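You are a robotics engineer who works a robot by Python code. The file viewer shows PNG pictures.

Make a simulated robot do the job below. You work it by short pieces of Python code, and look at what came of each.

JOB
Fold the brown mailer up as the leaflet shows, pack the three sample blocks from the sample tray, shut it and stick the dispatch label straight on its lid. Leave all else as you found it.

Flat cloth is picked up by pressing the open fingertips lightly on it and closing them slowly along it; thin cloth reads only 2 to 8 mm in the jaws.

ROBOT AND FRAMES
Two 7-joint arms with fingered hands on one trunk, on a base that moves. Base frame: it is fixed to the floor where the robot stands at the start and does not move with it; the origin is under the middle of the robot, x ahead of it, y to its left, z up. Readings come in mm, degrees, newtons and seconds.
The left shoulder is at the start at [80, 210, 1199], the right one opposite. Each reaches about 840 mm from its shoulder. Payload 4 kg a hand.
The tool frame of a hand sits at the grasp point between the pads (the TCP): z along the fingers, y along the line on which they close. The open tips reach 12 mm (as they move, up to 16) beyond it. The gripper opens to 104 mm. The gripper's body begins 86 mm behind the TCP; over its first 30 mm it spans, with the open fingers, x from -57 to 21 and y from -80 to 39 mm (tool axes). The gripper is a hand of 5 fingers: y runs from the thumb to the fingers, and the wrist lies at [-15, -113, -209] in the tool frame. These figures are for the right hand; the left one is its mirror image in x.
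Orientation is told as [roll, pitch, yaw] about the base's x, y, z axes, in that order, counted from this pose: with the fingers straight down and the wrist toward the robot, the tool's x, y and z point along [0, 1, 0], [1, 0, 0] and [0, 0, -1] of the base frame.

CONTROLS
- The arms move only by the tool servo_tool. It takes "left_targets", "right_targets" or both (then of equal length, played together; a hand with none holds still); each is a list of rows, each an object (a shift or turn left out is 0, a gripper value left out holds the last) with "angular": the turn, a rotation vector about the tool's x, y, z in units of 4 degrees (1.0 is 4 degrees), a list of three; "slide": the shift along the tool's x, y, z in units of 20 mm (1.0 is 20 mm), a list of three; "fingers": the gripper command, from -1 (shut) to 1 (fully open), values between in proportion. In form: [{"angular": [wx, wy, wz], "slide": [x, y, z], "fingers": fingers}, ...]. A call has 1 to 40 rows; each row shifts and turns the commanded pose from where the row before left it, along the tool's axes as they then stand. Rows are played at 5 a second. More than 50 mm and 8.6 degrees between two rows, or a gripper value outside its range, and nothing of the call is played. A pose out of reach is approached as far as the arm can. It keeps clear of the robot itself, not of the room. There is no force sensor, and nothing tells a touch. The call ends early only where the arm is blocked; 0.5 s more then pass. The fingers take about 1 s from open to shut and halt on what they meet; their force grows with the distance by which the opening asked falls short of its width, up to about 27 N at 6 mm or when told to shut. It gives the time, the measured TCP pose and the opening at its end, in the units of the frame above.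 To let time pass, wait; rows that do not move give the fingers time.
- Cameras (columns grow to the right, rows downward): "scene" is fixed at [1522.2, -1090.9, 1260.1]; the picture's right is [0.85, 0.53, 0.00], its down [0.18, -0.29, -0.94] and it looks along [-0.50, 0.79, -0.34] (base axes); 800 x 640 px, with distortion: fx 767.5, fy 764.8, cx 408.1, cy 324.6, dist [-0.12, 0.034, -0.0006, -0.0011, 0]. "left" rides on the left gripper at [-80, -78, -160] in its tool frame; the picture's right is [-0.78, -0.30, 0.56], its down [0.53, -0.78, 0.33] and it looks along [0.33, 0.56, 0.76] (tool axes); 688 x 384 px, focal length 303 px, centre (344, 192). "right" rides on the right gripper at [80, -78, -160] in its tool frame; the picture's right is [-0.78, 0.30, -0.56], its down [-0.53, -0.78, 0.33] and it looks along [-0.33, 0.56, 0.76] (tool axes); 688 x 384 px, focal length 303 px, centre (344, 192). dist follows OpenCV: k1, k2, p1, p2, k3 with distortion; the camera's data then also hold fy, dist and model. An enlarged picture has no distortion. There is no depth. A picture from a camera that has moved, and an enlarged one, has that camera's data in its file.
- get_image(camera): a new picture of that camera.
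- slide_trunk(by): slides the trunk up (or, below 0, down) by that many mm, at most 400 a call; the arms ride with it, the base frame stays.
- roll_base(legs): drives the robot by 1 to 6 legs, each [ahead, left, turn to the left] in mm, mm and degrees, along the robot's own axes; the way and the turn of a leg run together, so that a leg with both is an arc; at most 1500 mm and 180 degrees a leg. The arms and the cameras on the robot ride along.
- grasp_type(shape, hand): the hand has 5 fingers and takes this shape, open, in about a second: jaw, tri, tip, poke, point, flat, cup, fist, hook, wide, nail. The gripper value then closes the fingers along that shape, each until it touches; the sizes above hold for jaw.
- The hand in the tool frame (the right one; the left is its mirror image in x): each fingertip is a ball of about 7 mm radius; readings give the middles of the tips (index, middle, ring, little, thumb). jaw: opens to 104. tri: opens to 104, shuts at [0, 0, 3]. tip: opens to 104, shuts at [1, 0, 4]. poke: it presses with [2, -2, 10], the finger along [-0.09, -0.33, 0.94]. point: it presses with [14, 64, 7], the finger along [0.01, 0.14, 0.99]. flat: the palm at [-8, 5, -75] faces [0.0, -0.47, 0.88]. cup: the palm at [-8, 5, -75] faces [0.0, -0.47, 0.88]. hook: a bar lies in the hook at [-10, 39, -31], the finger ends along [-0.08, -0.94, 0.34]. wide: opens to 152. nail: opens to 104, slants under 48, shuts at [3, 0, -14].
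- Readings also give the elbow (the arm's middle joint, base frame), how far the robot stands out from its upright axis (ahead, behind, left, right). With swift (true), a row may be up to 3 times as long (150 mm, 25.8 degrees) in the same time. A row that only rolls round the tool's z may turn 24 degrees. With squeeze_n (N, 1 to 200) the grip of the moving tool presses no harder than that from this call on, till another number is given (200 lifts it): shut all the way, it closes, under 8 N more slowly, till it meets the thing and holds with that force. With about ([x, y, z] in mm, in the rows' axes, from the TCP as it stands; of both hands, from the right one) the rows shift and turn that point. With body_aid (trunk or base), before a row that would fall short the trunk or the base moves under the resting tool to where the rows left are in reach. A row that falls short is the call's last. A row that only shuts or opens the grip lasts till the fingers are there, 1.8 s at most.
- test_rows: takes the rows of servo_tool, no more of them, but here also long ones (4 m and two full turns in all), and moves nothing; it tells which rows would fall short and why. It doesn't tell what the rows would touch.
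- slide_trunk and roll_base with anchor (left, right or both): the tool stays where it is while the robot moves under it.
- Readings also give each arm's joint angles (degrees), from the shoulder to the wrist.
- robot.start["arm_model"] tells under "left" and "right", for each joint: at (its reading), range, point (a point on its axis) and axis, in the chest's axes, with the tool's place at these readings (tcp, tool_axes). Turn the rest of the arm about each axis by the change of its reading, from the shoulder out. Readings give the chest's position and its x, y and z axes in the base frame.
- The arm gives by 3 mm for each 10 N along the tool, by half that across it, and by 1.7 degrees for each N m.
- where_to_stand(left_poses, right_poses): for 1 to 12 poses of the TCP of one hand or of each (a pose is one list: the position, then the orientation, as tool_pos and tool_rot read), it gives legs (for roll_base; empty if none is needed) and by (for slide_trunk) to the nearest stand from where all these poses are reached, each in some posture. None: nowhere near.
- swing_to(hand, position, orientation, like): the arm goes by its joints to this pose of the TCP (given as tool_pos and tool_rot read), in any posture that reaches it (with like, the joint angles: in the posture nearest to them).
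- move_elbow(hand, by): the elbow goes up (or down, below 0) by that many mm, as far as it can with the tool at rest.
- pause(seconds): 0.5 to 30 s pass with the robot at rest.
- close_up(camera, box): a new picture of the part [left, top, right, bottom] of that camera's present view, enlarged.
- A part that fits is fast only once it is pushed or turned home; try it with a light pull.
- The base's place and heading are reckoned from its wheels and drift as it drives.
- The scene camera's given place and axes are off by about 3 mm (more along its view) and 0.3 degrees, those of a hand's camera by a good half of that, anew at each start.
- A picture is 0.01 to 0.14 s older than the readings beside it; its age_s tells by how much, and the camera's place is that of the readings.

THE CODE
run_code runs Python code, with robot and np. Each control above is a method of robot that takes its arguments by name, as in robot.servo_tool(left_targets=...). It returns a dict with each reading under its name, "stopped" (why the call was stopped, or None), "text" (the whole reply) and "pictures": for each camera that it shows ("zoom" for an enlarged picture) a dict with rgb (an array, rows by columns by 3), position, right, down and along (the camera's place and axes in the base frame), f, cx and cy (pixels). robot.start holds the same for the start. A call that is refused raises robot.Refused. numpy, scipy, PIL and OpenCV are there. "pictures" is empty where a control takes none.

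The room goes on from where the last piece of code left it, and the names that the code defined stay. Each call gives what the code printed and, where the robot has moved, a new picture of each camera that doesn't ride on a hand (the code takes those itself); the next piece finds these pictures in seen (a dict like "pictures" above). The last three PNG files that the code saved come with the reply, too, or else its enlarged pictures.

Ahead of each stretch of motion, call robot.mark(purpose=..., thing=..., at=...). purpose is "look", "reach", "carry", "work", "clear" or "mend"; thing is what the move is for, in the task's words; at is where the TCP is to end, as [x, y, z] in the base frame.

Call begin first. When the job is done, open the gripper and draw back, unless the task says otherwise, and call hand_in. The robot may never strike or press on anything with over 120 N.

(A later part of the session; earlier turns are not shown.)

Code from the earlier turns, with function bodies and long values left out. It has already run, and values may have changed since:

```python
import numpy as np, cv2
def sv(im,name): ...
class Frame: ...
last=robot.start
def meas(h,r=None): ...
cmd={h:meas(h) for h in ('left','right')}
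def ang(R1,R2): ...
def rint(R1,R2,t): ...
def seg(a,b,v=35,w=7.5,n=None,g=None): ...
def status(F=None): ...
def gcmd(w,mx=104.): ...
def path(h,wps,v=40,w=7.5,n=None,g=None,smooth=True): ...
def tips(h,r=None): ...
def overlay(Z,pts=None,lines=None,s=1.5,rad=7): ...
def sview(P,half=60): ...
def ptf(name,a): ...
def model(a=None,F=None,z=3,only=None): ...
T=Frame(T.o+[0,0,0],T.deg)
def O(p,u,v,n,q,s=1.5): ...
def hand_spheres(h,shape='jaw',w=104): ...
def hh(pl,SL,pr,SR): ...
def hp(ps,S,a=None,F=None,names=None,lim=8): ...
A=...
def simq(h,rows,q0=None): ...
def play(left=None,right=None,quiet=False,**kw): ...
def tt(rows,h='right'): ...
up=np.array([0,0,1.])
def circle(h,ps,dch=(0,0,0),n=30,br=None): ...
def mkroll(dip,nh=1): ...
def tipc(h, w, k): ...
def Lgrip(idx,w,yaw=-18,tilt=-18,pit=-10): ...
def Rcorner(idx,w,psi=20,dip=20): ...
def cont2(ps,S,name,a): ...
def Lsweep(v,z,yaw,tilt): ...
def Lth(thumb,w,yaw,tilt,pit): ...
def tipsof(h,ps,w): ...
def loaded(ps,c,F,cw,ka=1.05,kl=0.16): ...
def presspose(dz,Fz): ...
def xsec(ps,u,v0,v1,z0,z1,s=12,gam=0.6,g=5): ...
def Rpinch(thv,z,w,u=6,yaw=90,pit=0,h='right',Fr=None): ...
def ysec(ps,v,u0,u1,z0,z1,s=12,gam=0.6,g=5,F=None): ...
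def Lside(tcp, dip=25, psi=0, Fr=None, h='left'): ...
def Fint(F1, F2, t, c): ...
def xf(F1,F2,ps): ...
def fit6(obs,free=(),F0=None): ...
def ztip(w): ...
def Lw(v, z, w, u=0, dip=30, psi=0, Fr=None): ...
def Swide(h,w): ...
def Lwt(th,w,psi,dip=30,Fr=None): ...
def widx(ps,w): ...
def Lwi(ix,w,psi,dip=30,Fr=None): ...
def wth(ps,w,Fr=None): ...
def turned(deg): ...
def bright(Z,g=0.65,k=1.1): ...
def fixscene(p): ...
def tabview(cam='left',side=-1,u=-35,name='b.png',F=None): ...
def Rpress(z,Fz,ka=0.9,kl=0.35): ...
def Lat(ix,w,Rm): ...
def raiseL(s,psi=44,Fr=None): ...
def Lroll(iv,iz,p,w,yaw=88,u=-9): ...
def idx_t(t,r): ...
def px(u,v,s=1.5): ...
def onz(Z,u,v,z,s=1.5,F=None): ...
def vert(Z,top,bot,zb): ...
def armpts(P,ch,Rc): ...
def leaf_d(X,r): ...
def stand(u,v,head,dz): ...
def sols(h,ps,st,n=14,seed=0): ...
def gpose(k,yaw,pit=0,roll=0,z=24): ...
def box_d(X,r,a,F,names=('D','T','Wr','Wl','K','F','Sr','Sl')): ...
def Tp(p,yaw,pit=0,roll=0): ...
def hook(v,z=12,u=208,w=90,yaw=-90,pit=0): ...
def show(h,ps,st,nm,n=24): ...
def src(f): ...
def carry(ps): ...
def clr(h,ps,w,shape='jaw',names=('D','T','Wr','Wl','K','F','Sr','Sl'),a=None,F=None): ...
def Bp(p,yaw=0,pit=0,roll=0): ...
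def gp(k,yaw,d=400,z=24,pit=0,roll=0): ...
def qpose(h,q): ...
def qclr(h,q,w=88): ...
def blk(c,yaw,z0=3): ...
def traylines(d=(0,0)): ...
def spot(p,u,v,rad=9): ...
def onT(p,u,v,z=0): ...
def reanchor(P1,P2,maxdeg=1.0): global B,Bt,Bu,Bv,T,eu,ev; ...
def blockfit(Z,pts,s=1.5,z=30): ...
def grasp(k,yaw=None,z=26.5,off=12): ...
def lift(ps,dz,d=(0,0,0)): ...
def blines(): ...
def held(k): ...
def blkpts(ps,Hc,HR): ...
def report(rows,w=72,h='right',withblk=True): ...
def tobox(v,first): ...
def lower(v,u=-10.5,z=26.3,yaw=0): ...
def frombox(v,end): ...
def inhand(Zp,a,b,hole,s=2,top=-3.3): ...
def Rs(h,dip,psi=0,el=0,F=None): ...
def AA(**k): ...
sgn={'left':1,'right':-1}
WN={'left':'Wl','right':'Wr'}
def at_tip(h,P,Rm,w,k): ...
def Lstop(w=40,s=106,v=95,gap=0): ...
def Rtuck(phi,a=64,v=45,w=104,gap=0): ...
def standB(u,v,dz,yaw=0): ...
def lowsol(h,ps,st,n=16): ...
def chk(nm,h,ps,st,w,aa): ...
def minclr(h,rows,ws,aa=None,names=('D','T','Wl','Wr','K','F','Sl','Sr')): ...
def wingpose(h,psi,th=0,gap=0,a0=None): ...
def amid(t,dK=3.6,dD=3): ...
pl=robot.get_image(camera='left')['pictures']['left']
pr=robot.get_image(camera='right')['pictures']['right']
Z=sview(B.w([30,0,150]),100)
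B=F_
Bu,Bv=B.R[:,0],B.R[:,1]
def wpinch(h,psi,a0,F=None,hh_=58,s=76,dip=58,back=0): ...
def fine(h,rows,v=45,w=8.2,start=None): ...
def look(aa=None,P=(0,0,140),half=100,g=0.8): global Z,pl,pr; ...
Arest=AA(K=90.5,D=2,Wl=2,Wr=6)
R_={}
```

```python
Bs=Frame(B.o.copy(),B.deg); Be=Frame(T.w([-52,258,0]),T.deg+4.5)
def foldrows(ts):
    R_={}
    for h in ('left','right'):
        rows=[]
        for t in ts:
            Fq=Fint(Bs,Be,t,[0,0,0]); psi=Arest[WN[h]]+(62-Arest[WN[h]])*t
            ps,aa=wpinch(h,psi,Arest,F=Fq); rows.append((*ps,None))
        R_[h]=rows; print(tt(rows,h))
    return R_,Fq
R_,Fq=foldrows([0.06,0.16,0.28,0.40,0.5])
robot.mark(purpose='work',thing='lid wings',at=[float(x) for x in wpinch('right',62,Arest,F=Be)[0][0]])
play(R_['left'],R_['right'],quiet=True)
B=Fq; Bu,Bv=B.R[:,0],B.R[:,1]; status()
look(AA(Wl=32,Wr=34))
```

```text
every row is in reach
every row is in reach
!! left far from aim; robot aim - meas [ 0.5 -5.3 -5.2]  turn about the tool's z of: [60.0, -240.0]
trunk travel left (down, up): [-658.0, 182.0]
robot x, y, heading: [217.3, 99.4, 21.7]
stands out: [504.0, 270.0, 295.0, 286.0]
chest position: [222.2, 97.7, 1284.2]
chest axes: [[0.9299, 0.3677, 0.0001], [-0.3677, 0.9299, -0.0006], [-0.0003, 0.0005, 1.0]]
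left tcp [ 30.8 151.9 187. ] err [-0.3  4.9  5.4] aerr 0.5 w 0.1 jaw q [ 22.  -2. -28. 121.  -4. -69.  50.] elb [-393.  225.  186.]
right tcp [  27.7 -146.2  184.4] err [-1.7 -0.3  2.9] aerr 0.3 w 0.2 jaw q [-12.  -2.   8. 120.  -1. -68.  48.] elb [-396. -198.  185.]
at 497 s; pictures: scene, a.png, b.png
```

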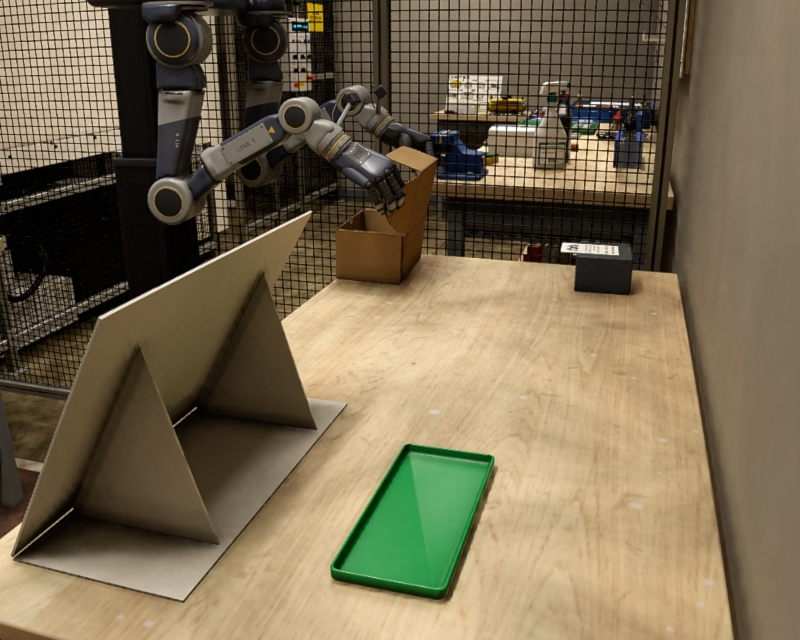

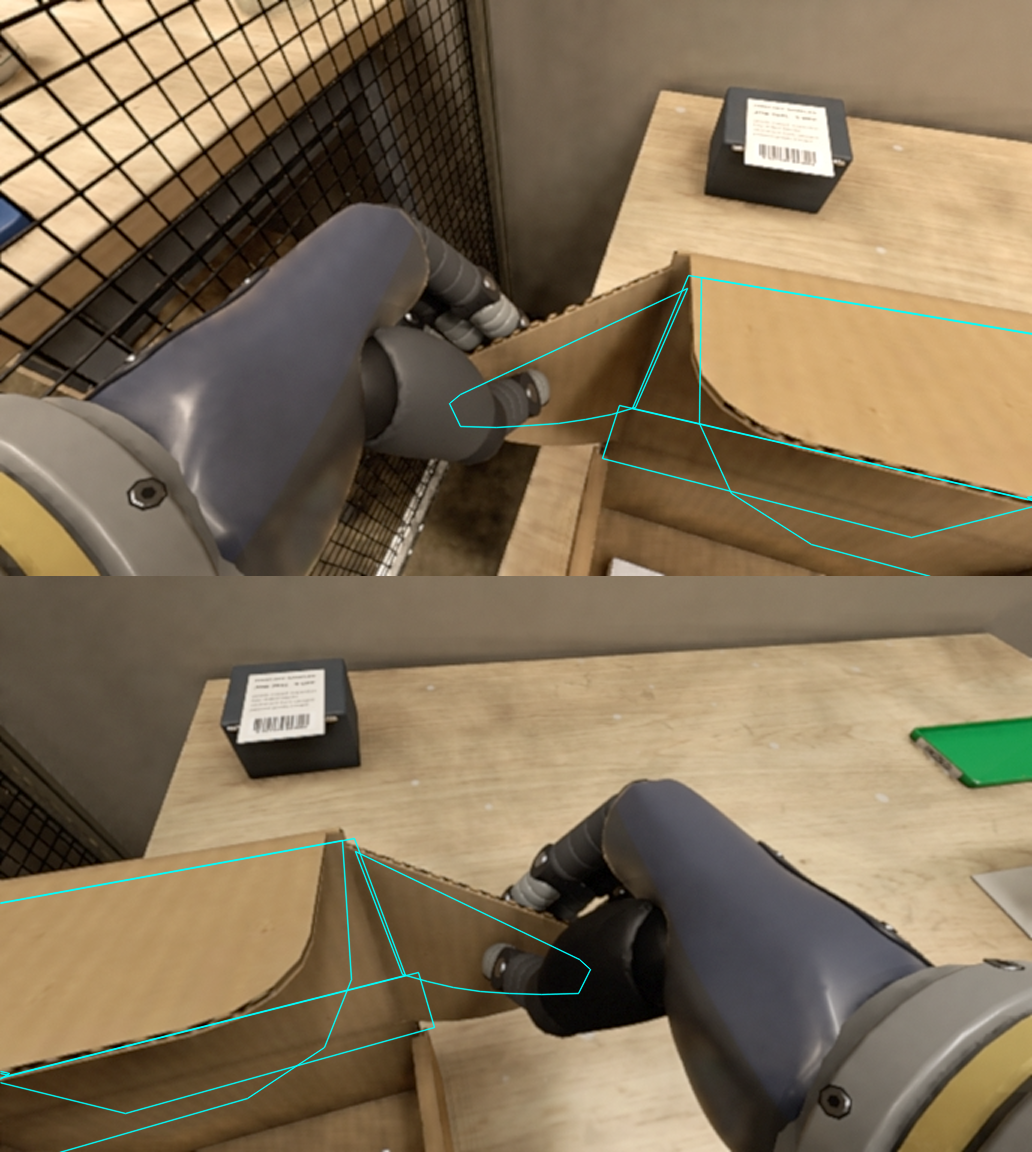

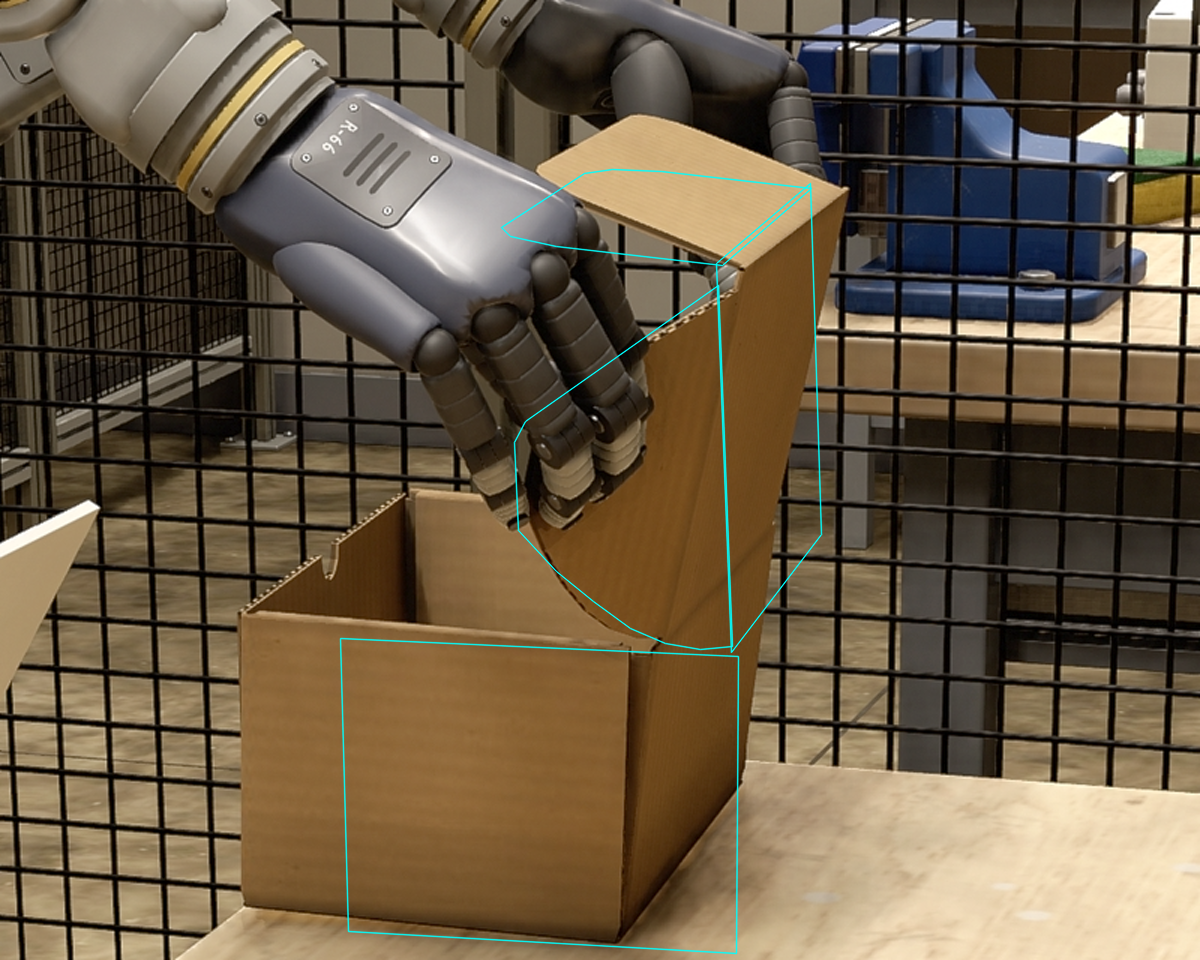

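```python
s=1.5
obs=[O(Z,655,652,'K',(170,-104.5,0),s),O(Z,777,522,'K',(170,104.5,0),s),O(Z,744,783,'base',(68.5,107.5,0),s),O(Z,620,941,'base',(68.5,-108.5,0),s),O(Z,243,612,'F',(-170,-104.5,0),s),O(Z,404,493,'F',(-170,104.5,1.5),s),O(Z,245,906,'base',(-68.5,-108.5,0),s),O(Z,630,647,'Sr',(68.5,-211.5,0),s),
O(Z,848,187,'D',(300,97,0),s),O(Z,745,265,'D',(300,-97,0),s),O(Z,538,170,'T',(378,-76,1.5),s),O(Z,530,515,'Wr',(228,-191.5,1.5),s),O(pl,677,252,'D',(300,97,1.5),s),O(pr,342,830-576,'D',(300,-97,1.5),s),O(pr,420,1021-576,'K',(170,-104.5,1.5),s)]
F6,a6=fit6(obs,free=('F','K','D','T','Wr'),F0=Bs)
print(Bs.l(F6.o)); print(Bs.l(tips('left')).round(1),Bs.l(tips('right')).round(1))
print(status(Bs))
```

```text
fit [-131.8  264.9    3.7] turn 3.71 roll 0.2 pitch 2.1 {'F': 89.3, 'K': 85.8, 'D': -6.2, 'T': 82.0, 'Wr': 21.0} res [0.7 1.1 0.4 1.6 1.  1.2 1.7 0.2 0.4 1.8 0.4 2.3 0.3 0.2 2.4]
[3.5 1.4 3.7]
[[ 83.1 143.7 186.3]
 [ 76.  154.7 179.2]
 [ 67.  166.8 172.1]
 [ 54.5 183.1 173.6]
 [ 68.7 141.5 185. ]] [[  75.8 -151.5  184.2]
 [  67.2 -163.9  176.1]
 [  58.4 -176.3  168.9]
 [  47.2 -190.8  170.8]
 [  63.  -149.3  182.3]]
left tcp [ 73.8 144.7 187. ] err [-0.3  4.9  5.4] aerr 0.5 w 0.1 jaw q [ 22.  -2. -28. 121.  -4. -69.  50.] elb [-349.  223.  186.]
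right tcp [  66.9 -153.4  184.4] err [-1.7 -0.3  2.9] aerr 0.3 w 0.2 jaw q [-12.  -2.   8. 120.  -1. -68.  48.] elb [-357. -200.  185.]
None
at 497 s; pictures: none, as the robot has not moved
```

```python
B=Frame(Bs.w([3.5,1.4,0]),T.deg+3.7); Bu,Bv=B.R[:,0],B.R[:,1]
mL,mR=meas('left'),meas('right'); R_={}
for h,m,dv in (('left',mL,-1.0),('right',mR,0)):
    p=m[0]+Bv*dv; zt=T.o[2]+189.5; p0=p.copy(); p0[2]=zt-1.5; p1=p+Bu*3; p1[2]=zt
    R_[h]=[(p0,cmd[h][1],None),(p1,cmd[h][1],None),(p1+Bu*7,cmd[h][1],None),(p1+Bu*15,cmd[h][1],None),(p1+Bu*19,cmd[h][1],None)]
robot.mark(purpose='mend',thing='brown mailer',at=[float(x) for x in R_['right'][-1][0]])
play(R_['left'],R_['right'])
look(AA(K=88,D=-4,Wl=25,Wr=25))
```

```text
left tcp [ 87.8 145.6 190.4] err [1.2 0.6 0.9] aerr 0.2 w 0.1 jaw q [ 21.   3. -28. 118.  -3. -70.  51.] elb [-333.  212.  181.]
right tcp [  90.5 -151.4  187.3] err [-1.   0.8 -2.2] aerr 0.4 w 0.5 jaw q [-12.   3.   9. 117.  -1. -70.  46.] elb [-333. -212.  181.]
at 500 s; pictures: scene, a.png, b.png
```

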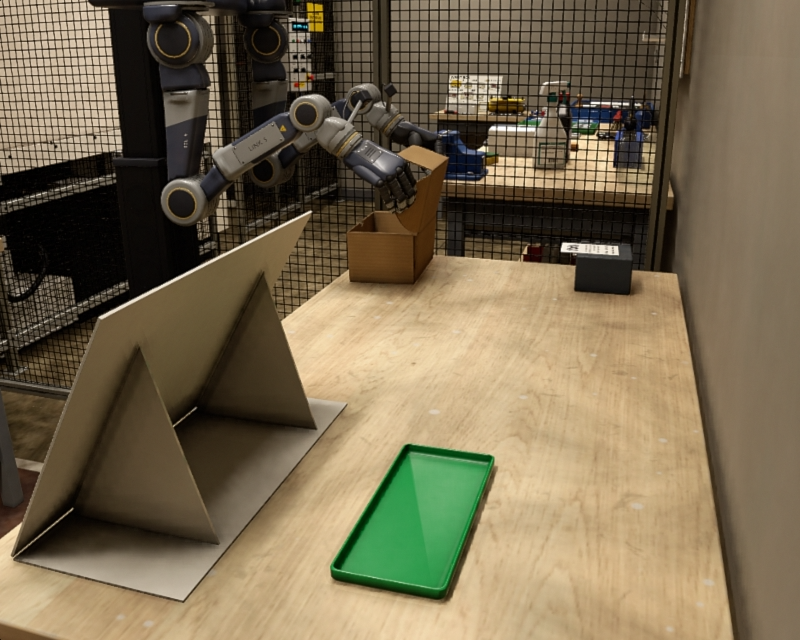

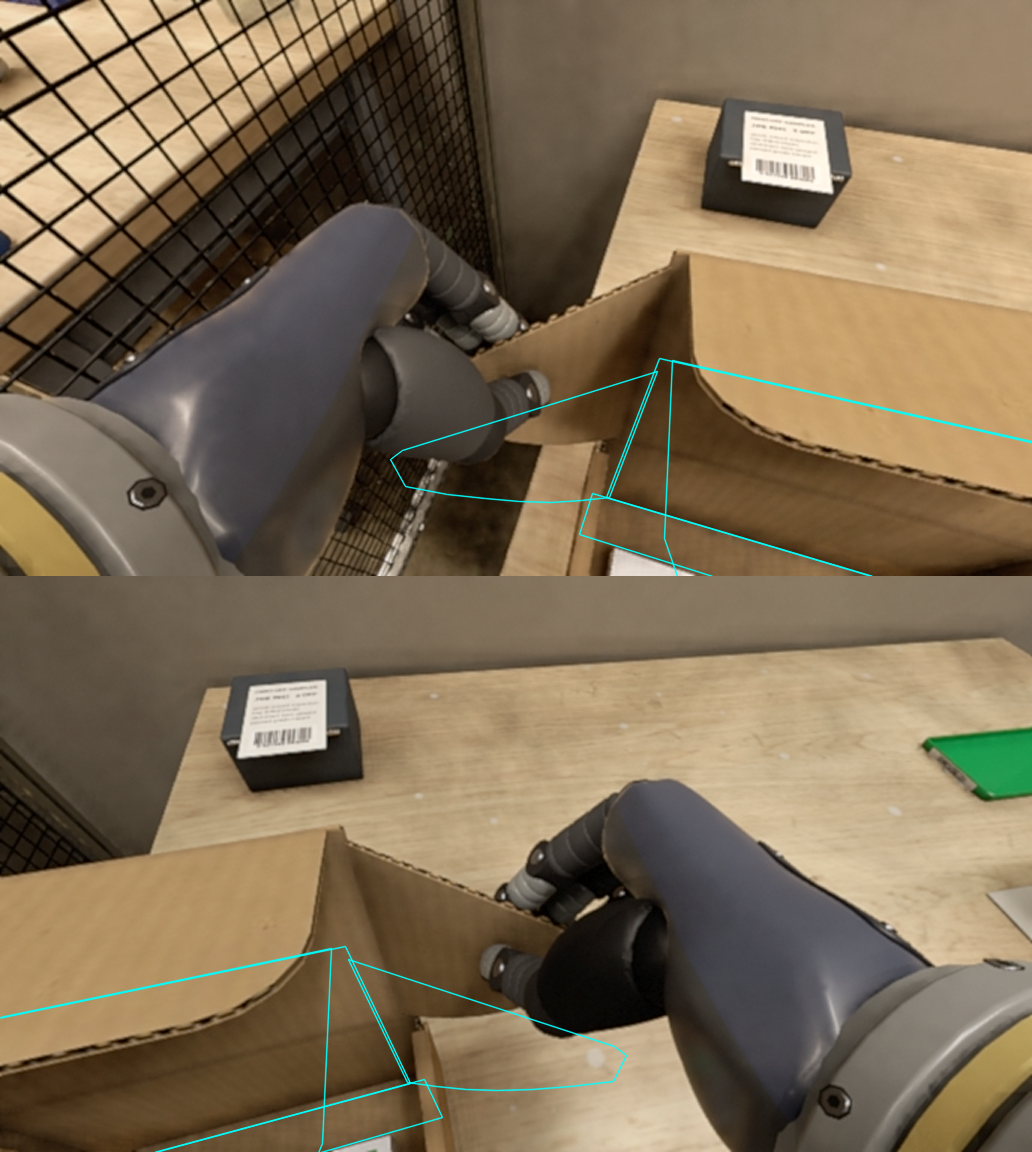

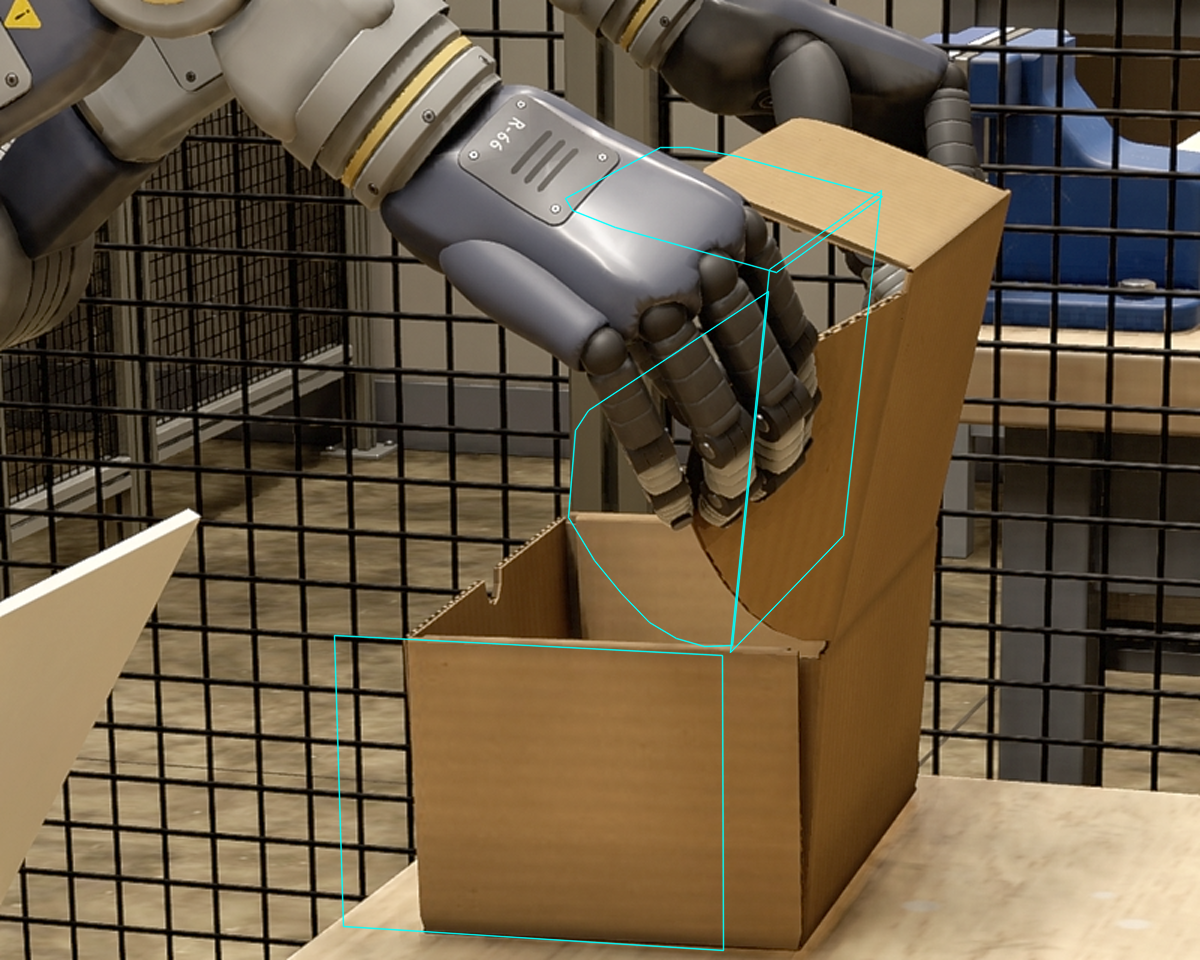

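```python
R_={h:[(cmd[h][0]+Bu*d,cmd[h][1],None) for d in (5,16,30,41,45)] for h in ('left','right')}
robot.mark(purpose='carry',thing='brown mailer',at=[float(x) for x in R_['right'][-1][0]])
play(R_['left'],R_['right'],quiet=True)
B=Frame(B.w([72,0,0]),B.deg); status()
look(AA(K=86,D=-7,Wl=22,Wr=22))
```

```text
left tcp [ 60.3 144.3 190.3] err [ 0.7 -0.6  0.8] aerr 0.2 w 0.1 jaw q [ 20.  12. -28. 109.  -1. -70.  54.] elb [-357.  228.  191.]
right tcp [  64.1 -152.6  187.9] err [-0.3 -0.5 -1.6] aerr 0.2 w 0.2 jaw q [-11.  11.   9. 108.  -1. -70.  45.] elb [-357. -200.  189.]
at 501 s; pictures: scene, a.png, b.png
```

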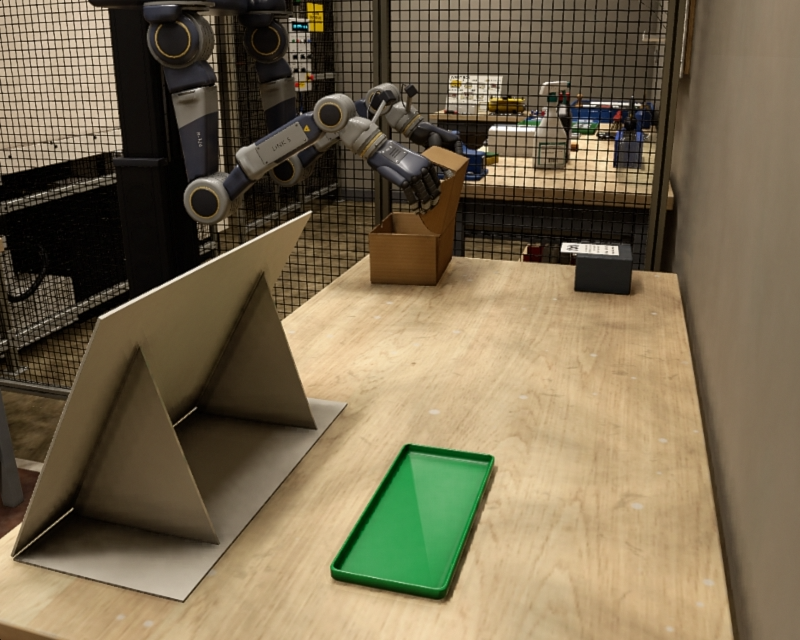

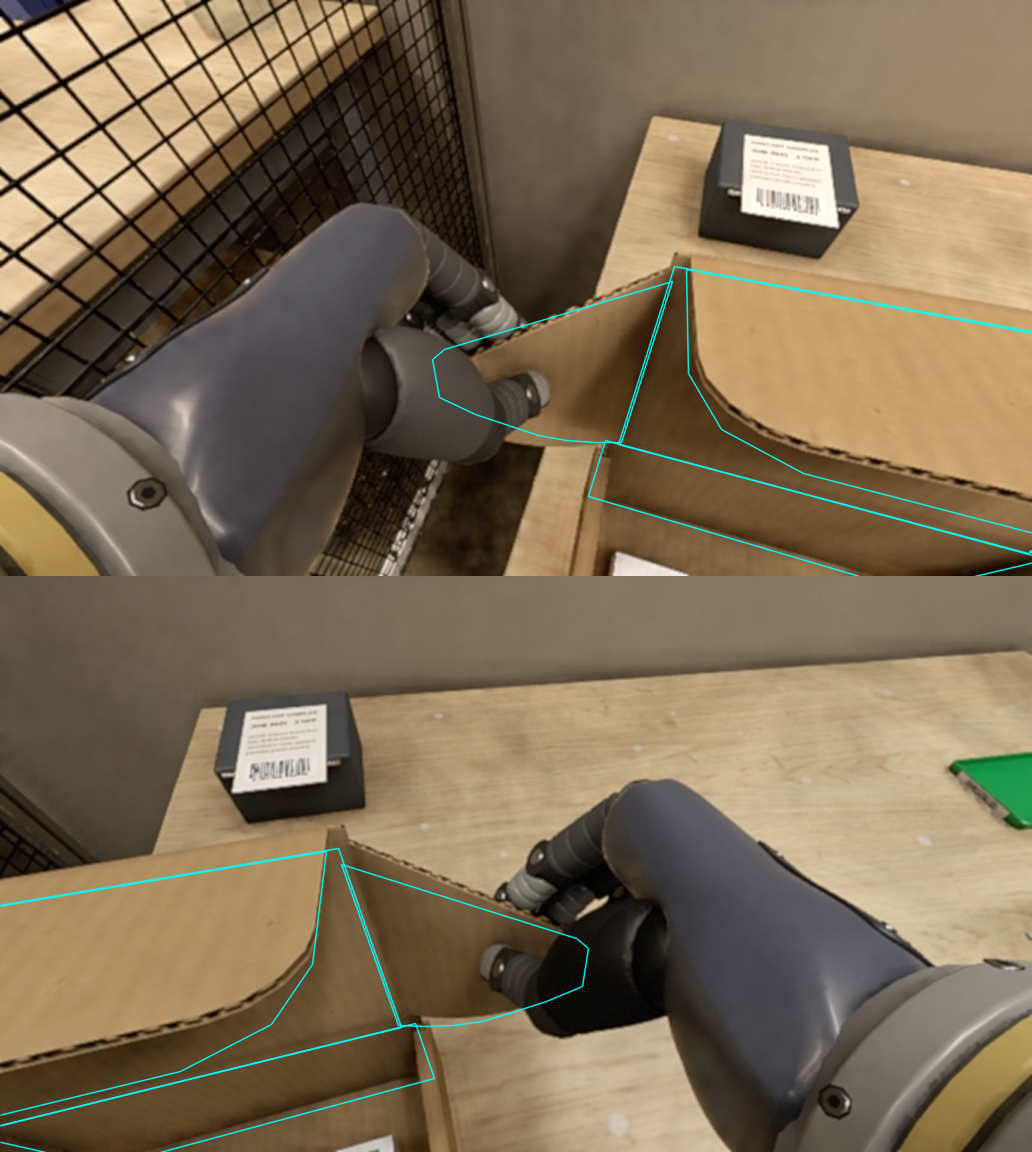

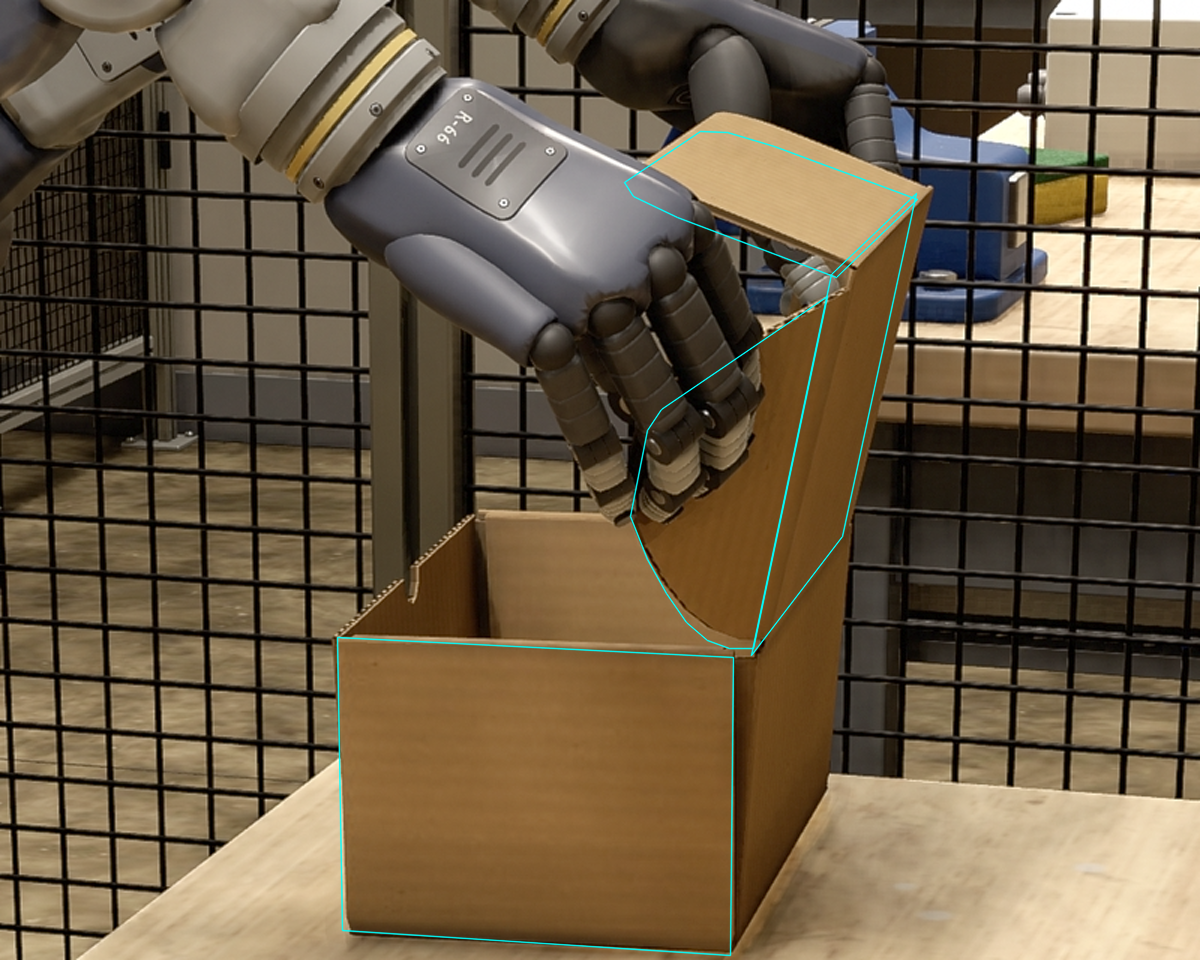

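```python
s=1.5
obs=[O(Z,755,655,'K',(170,-104.5,0),s),O(Z,853,522,'K',(170,104.5,0),s),O(Z,828,787,'base',(68.5,107.5,0),s),O(Z,733,949,'base',(68.5,-108.5,0),s),O(Z,335,636,'F',(-170,-104.5,0),s),O(Z,474,514,'F',(-170,104.5,1.5),s),O(Z,348,930,'base',(-68.5,-108.5,0),s),O(Z,735,651,'Sr',(68.5,-211.5,0),s),
O(Z,932,187,'D',(300,97,0),s),O(Z,857,265,'D',(300,-97,0),s),O(Z,634,522,'Wr',(228,-191.5,1.5),s),O(pl,677,254,'D',(300,97,1.5),s),O(pr,342,827-576,'D',(300,-97,1.5),s),O(pr,417,1016-576,'K',(170,-104.5,1.5),s),O(pl,472,356,'Wl',(275,148,1.5),s)]
F6,a6=fit6(obs,free=('F','K','D','Wr','Wl'),F0=B)
def wpose(name,a,F):
    Rm,t=ptf(name,a); return F.w(t),F.R@Rm
for h in ('left','right'):
    o,Rm=wpose(WN[h],a6,F6); print(h,'tips on wing',(((tips(h)-o)@Rm)-[170,sgn[h]*96.5,1.5]).round(1).tolist())
```

```text
fit [-58.8 268.5   2.7] turn 4.39 roll 0.2 pitch -0.7 {'F': 89.1, 'K': 85.8, 'D': -9.0, 'Wr': 24.1, 'Wl': 33.9} res [ 1.7  1.3  0.6  1.4  0.2  1.3  1.6  0.2  0.5  1.5  5.9  0.5  2.2  1.5 29.3]
left tips on wing [[78.0, 51.7, -8.5], [70.2, 63.4, -11.0], [61.0, 76.9, -11.0], [60.0, 98.5, -8.5], [74.3, 56.6, 2.4]]
right tips on wing [[78.0, -55.2, -2.4], [67.8, -70.1, -1.5], [59.8, -85.1, 0.2], [58.7, -103.2, 2.5], [72.8, -60.6, 9.7]]
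at 501 s; pictures: none, as the robot has not moved
```

```python
a6.update(Wl=30.4,Wr=27.6)
Bn=Frame(T.w([T.l(F6.o)[0],T.l(F6.o)[1],0]),F6.deg)
def FF(t):
    Fq=Frame(F6.o+(Bn.o+up*1.8-F6.o)*t,F6.deg); Fq.R=rint(F6.R,Bn.R,t); return Fq
aend=dict(a6); aend.update(K=90,D=1.5,Wl=62,Wr=62)
R_={}
for h in ('left','right'):
    o,Rm=wpose(WN[h],a6,F6); m=cmd[h]; m=((m[0]+meas(h)[0])/2,m[1]); gp_,gR=Rm.T@(m[0]-o),Rm.T@m[1]; rows=[]
    for t in (0.08,0.22,0.38,0.54,0.7,0.85,0.96,1):
        aa={k:a6[k]+(aend[k]-a6[k])*t for k in a6}; o,Rm=wpose(WN[h],aa,FF(t)); rows.append((o+Rm@gp_,Rm@gR,None))
    R_[h]=rows; print(tt(rows,h),[round(ang(a[1],b[1]),1) for a,b in zip(rows,rows[1:])],Bn.l(rows[-1][0]).round(),hp(rows[-1],hand_spheres(h,'jaw',3),aend,Bn,names=('D','T','Sl','Sr'),lim=30))
    print([x[0].round() for x in simq(h,rows)][-1])
print(hh(R_['left'][-1],hand_spheres('left','jaw',30),R_['right'][-1],hand_spheres('right','jaw',30))[0])
```

```text
every row is in reach [np.float64(4.8), np.float64(5.5), np.float64(5.5), np.float64(5.5), np.float64(5.2), np.float64(3.8), np.float64(1.4)] [ 14. 123. 182.] {'T': (25.1, [-4, -37, -68])}
[  0.   2. -38. 107. -56. -79. 109.]
every row is in reach [np.float64(5.2), np.float64(5.9), np.float64(5.9), np.float64(5.9), np.float64(5.6), np.float64(4.1), np.float64(1.5)] [  10. -125.  182.] {'T': (27.0, [4, -37, -68])}
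[-32.   2.  -5. 106. -58. -81. 110.]
-3.882288260659749
at 501 s; pictures: scene
```

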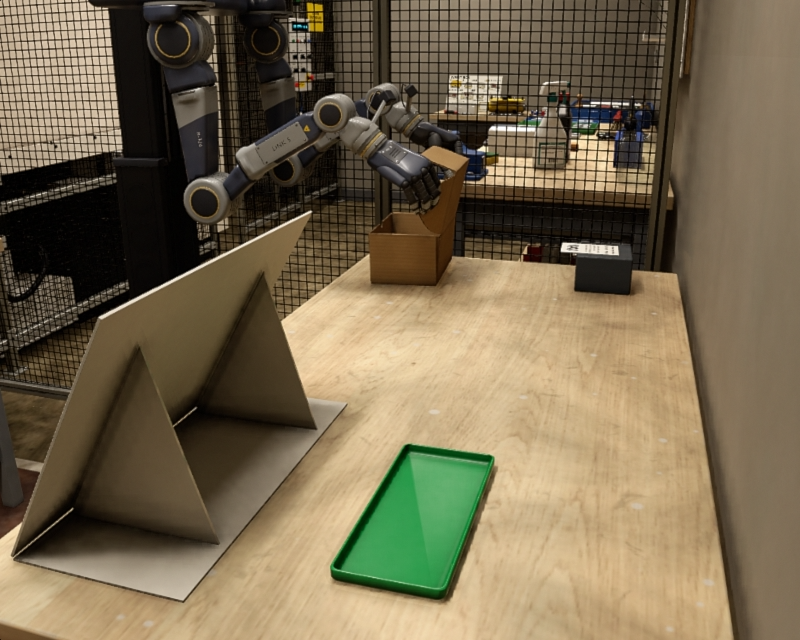

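```python
B=Bn; Bu,Bv=B.R[:,0],B.R[:,1]
R_={}
for h in ('left','right'):
    o,Rm=wpose(WN[h],a6,F6); m=cmd[h]; c3=np.array([0,0,3.]); P=(m[0]+meas(h)[0])/2+m[1]@c3; gp_=Rm.T@(P-o); rows=[]
    Re=wpinch(h,61,aend)[0][1]
    for t in (0.08,0.22,0.38,0.54,0.7,0.85,0.96,1):
        aa={k:a6[k]+(aend[k]-a6[k])*t for k in a6}; o,Rm=wpose(WN[h],aa,FF(t)); Rt=rint(m[1],Re,t); rows.append((o+Rm@gp_-Rt@c3,Rt,None))
    R_[h]=rows; print(tt(rows,h),B.l(rows[-1][0]).round(),hp(rows[-1],hand_spheres(h,'jaw',3),aend,B,names=('D','T','Sl','Sr'),lim=30))
d_=hh(R_['left'][-1],hand_spheres('left','jaw',30),R_['right'][-1],hand_spheres('right','jaw',30))[0]; print(d_)
if d_>40:
    robot.mark(purpose='work',thing='lid wings',at=[float(x) for x in R_['right'][-1][0]])
    play(R_['left'],R_['right']); A.update(aend); look()
```

```text
every row is in reach [ 14. 123. 182.] {'T': (16.7, [-3, -41, -50])}
every row is in reach [  10. -126.  182.] {'T': (21.0, [3, -41, -50])}
66.91603108975212
left tcp [ 14.6 122.5 184.8] err [ 0.4 -0.4  2.6] aerr 0.7 w 0.1 jaw q [  4.  10. -35. 111. -35. -89.  96.] elb [-363.  228.  190.]
right tcp [   9.2 -127.   182. ] err [-1.2 -1.1  0. ] aerr 0.2 w 0.4 jaw q [-26.   7.  -1. 112. -36. -85.  91.] elb [-387. -198.  185.]
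at 503 s; pictures: scene, a.png, b.png
```

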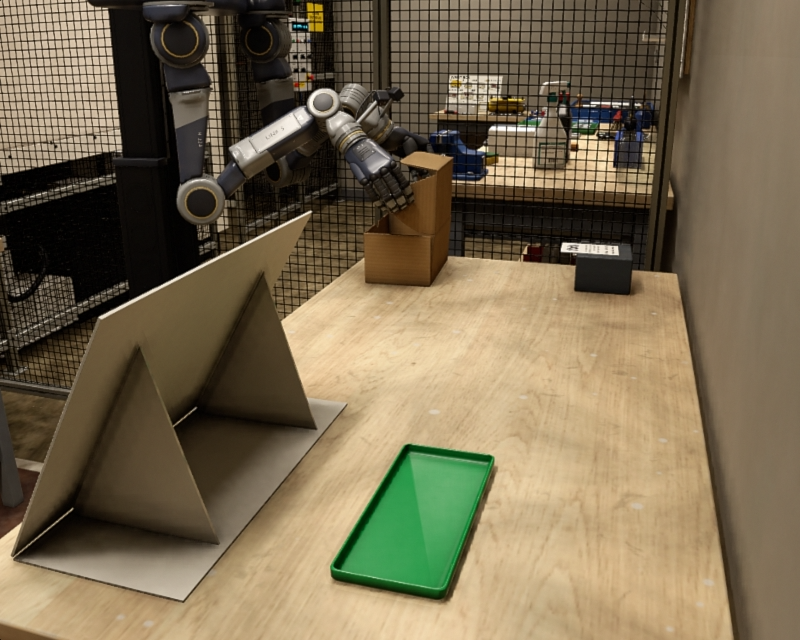

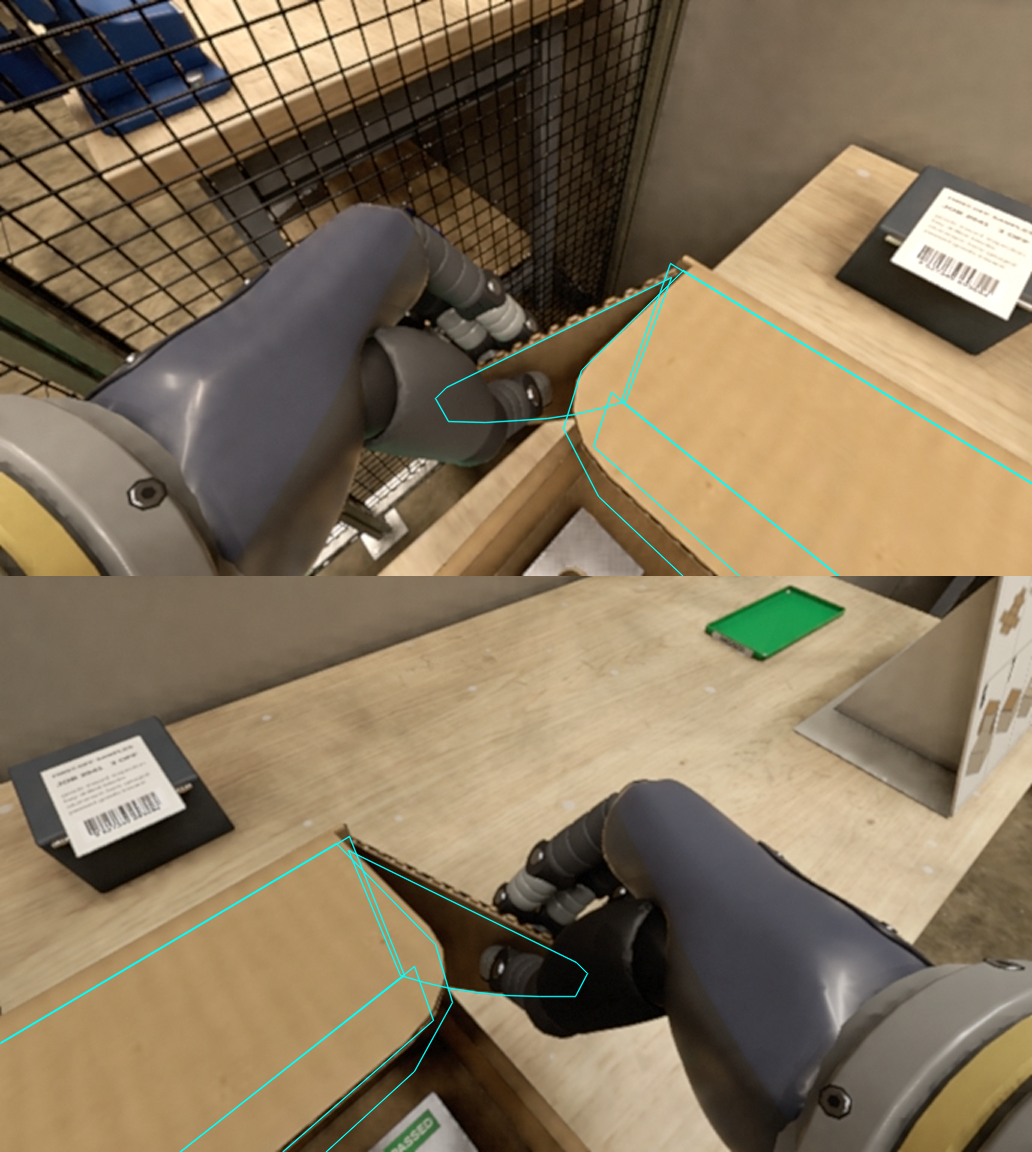

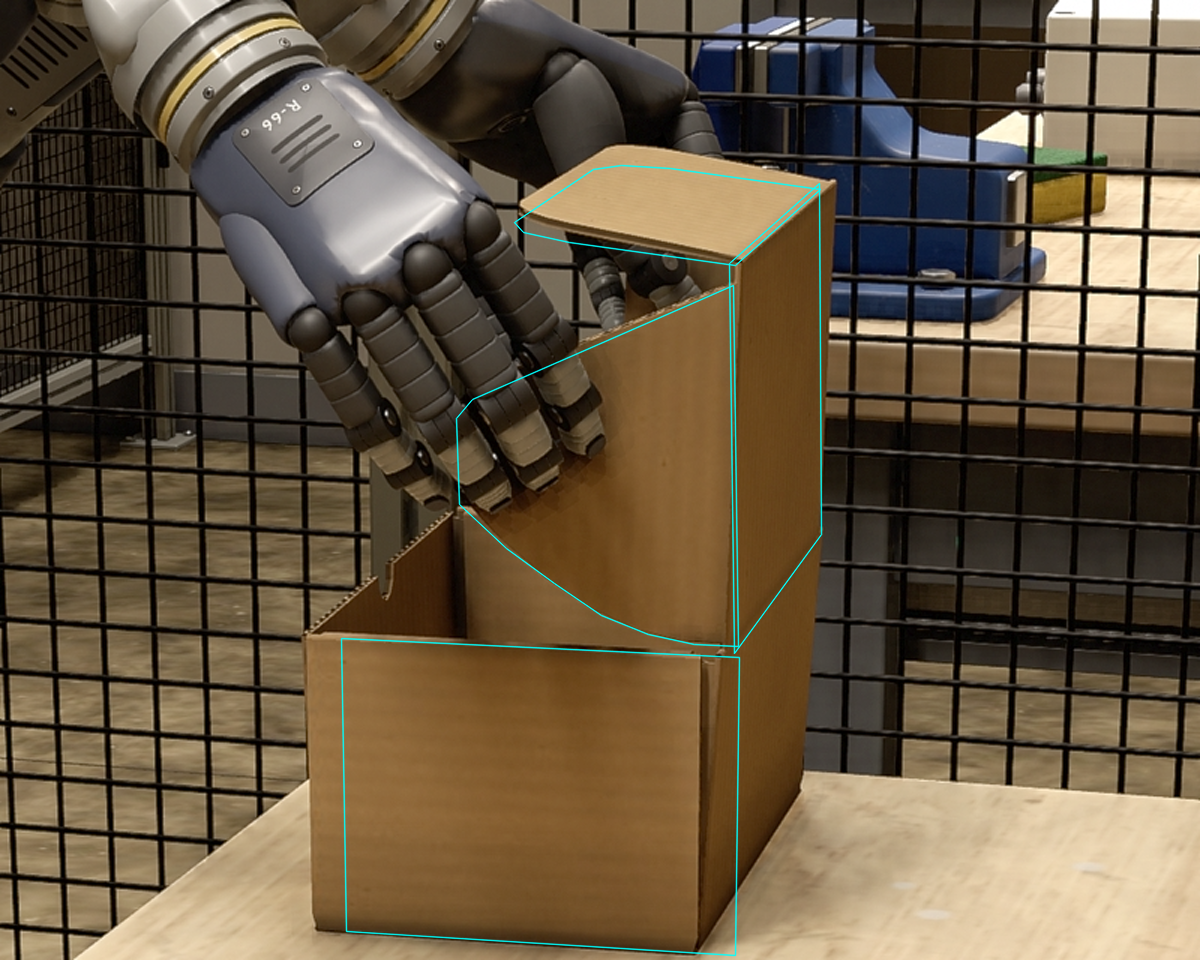

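```python
s=1.5
obs=[O(Z,722,655,'K',(170,-104.5,0),s),O(Z,801,790,'base',(68.5,107.5,0),s),O(Z,696,950,'base',(68.5,-108.5,0),s),O(Z,306,634,'F',(-170,-104.5,0),s),O(Z,455,511,'F',(-170,104.5,1.5),s),O(Z,316,929,'base',(-68.5,-108.5,0),s),O(Z,702,655,'Sr',(68.5,-211.5,0),s),
O(Z,835,181,'D',(300,97,0),s),O(Z,743,260,'D',(300,-97,0),s),O(pl,686,256,'D',(300,97,0),s),O(pr,345,826-576,'D',(300,-97,1.5),s),O(Z,519,205,'T',(378,-76,1.5),s)]
F6,a6=fit6(obs,free=('F','K','D','T'),F0=B)
B=Frame(T.w([T.l(F6.o)[0],T.l(F6.o)[1],0]),F6.deg); Bu,Bv=B.R[:,0],B.R[:,1]; A.update(a6)
Ar=AA(D=min(a6['D'],2),Wl=42,Wr=42); R_={}
for h in ('left','right'):
    p3=wingpose(h,42,gap=14,a0=Ar)[0]; p3=(p3[0]-p3[1][:,2]*64,p3[1])
    c0=cmd[h]
    r1=[(c0[0],c0[1],gcmd(26))]
    wp=[wpinch(h,54,Ar,back=16)[0],wpinch(h,44,Ar,back=52)[0],p3]
    rows=path(h,wp,v=30,w=7.8); n=len(rows)
    rows=r1+[(x[0],x[1],gcmd(np.interp(i,[0,3,n-1],[32,40,80]))) for i,x in enumerate(rows)]
    ws=[26]+[np.interp(i,[0,3,n-1],[32,40,80]) for i in range(n)]
    print(len(rows),tt(rows,h),minclr(h,rows,ws,Ar)); R_[h]=rows
    print([(B.l(x[0]).round().tolist()) for x in rows])
    print([round((T.l(armpts(o[2],np.zeros(3),np.eye(3))[:,:3])[:,1]).max()+52) for o in simq(h,rows)])
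```

```text
fit [-69.4 267.    1.7] turn 3.91 roll 0.0 pitch -0.0 {'F': 89.7, 'K': 86.6, 'D': 1.8, 'T': 82.6} res [0.1 0.8 2.1 0.4 0.5 1.7 0.6 0.6 0.5 1.3 0.4 0.5]
10 every row is in reach Wl-8 Wl-5 Wl12 Wl24 Wl17 Wl15 Wl16 Wl22 Wl31 Wl43
[[24.0, 124.0, 182.0], [21.0, 136.0, 197.0], [17.0, 152.0, 219.0], [23.0, 162.0, 228.0], [36.0, 167.0, 227.0], [49.0, 172.0, 226.0], [61.0, 177.0, 225.0], [74.0, 183.0, 225.0], [86.0, 188.0, 224.0], [99.0, 193.0, 223.0]]
[517, 517, 519, 522, 528, 548, 574, 599, 622, 644]
10 every row is in reach Wr-8 Wr-4 Wr14 Wr23 Wr17 Wr15 Wr16 Wr22 Wr31 Wr43
[[22.0, -125.0, 182.0], [21.0, -137.0, 198.0], [17.0, -154.0, 221.0], [24.0, -163.0, 228.0], [37.0, -168.0, 227.0], [49.0, -173.0, 226.0], [62.0, -178.0, 225.0], [74.0, -183.0, 225.0], [87.0, -188.0, 224.0], [99.0, -193.0, 223.0]]
[222, 191, 153, 123, 105, 104, 100, 92, 84, 84]
at 503 s; pictures: scene
```

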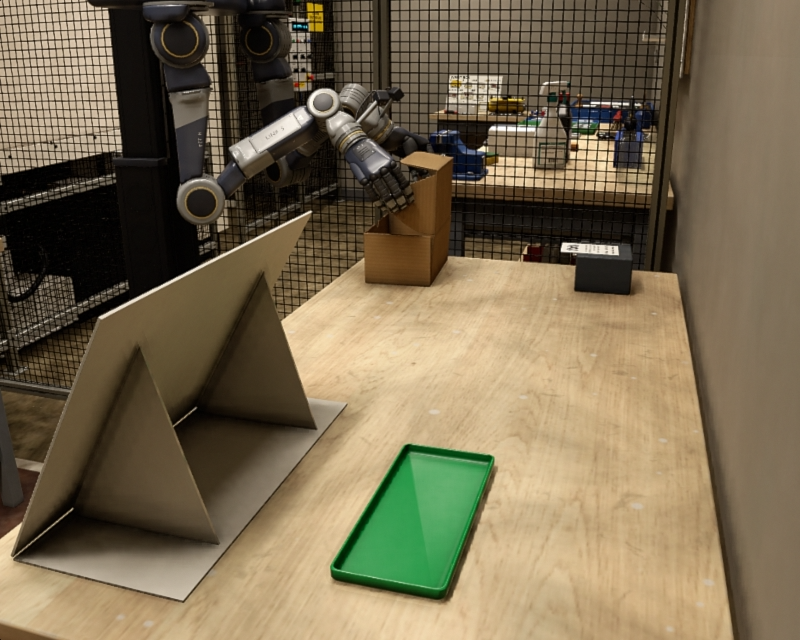

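```python
R_={}
for h in ('left','right'):
    p3=wingpose(h,42,gap=14,a0=Ar)[0]; p3=(p3[0]+up*56+Bv*sgn[h]*8,p3[1])
    c0=cmd[h]
    rows=path(h,[wpinch(h,54,Ar,back=16)[0],wpinch(h,44,Ar,back=54)[0],p3],v=30,w=7.8); n=len(rows)
    ws=[26]+[np.interp(i,[0,3,n-1],[32,40,80]) for i in range(n)]
    rows=[(x[0],x[1],gcmd(w)) for x,w in zip([c0]+rows,ws)]
    print(len(rows),tt(rows,h),minclr(h,rows,ws,Ar)); R_[h]=rows
robot.mark(purpose='reach',thing='lid wings',at=[float(x) for x in wingpose('right',42,a0=Ar)[0][0]])
play(R_['left'],R_['right'],squeeze_n=200); look(Ar)
```

```text
10 every row is in reach Wl-8 Wl-5 Wl12 Wl27 Wl20 Wl16 Wl13 Wl13 Wl17 Wl24
10 every row is in reach Wr-8 Wr-4 Wr14 Wr26 Wr20 Wr16 Wr13 Wr13 Wr17 Wr24
left tcp [ 98.9 167.1 224.5] err [ 2.7  0.1 -0. ] aerr 0.3 w 81.3 jaw q [ 29.  34. -22.  89.  45. -83.  10.] elb [-255.  293.  228.]
right tcp [  94.7 -165.6  223.2] err [-1.4  1.4 -1.3] aerr 0.5 w 78.9 jaw q [  4.  33.  13.  90.  32. -92.  -2.] elb [-240. -216.  222.]
at 506 s; pictures: scene, a.png, b.png
```

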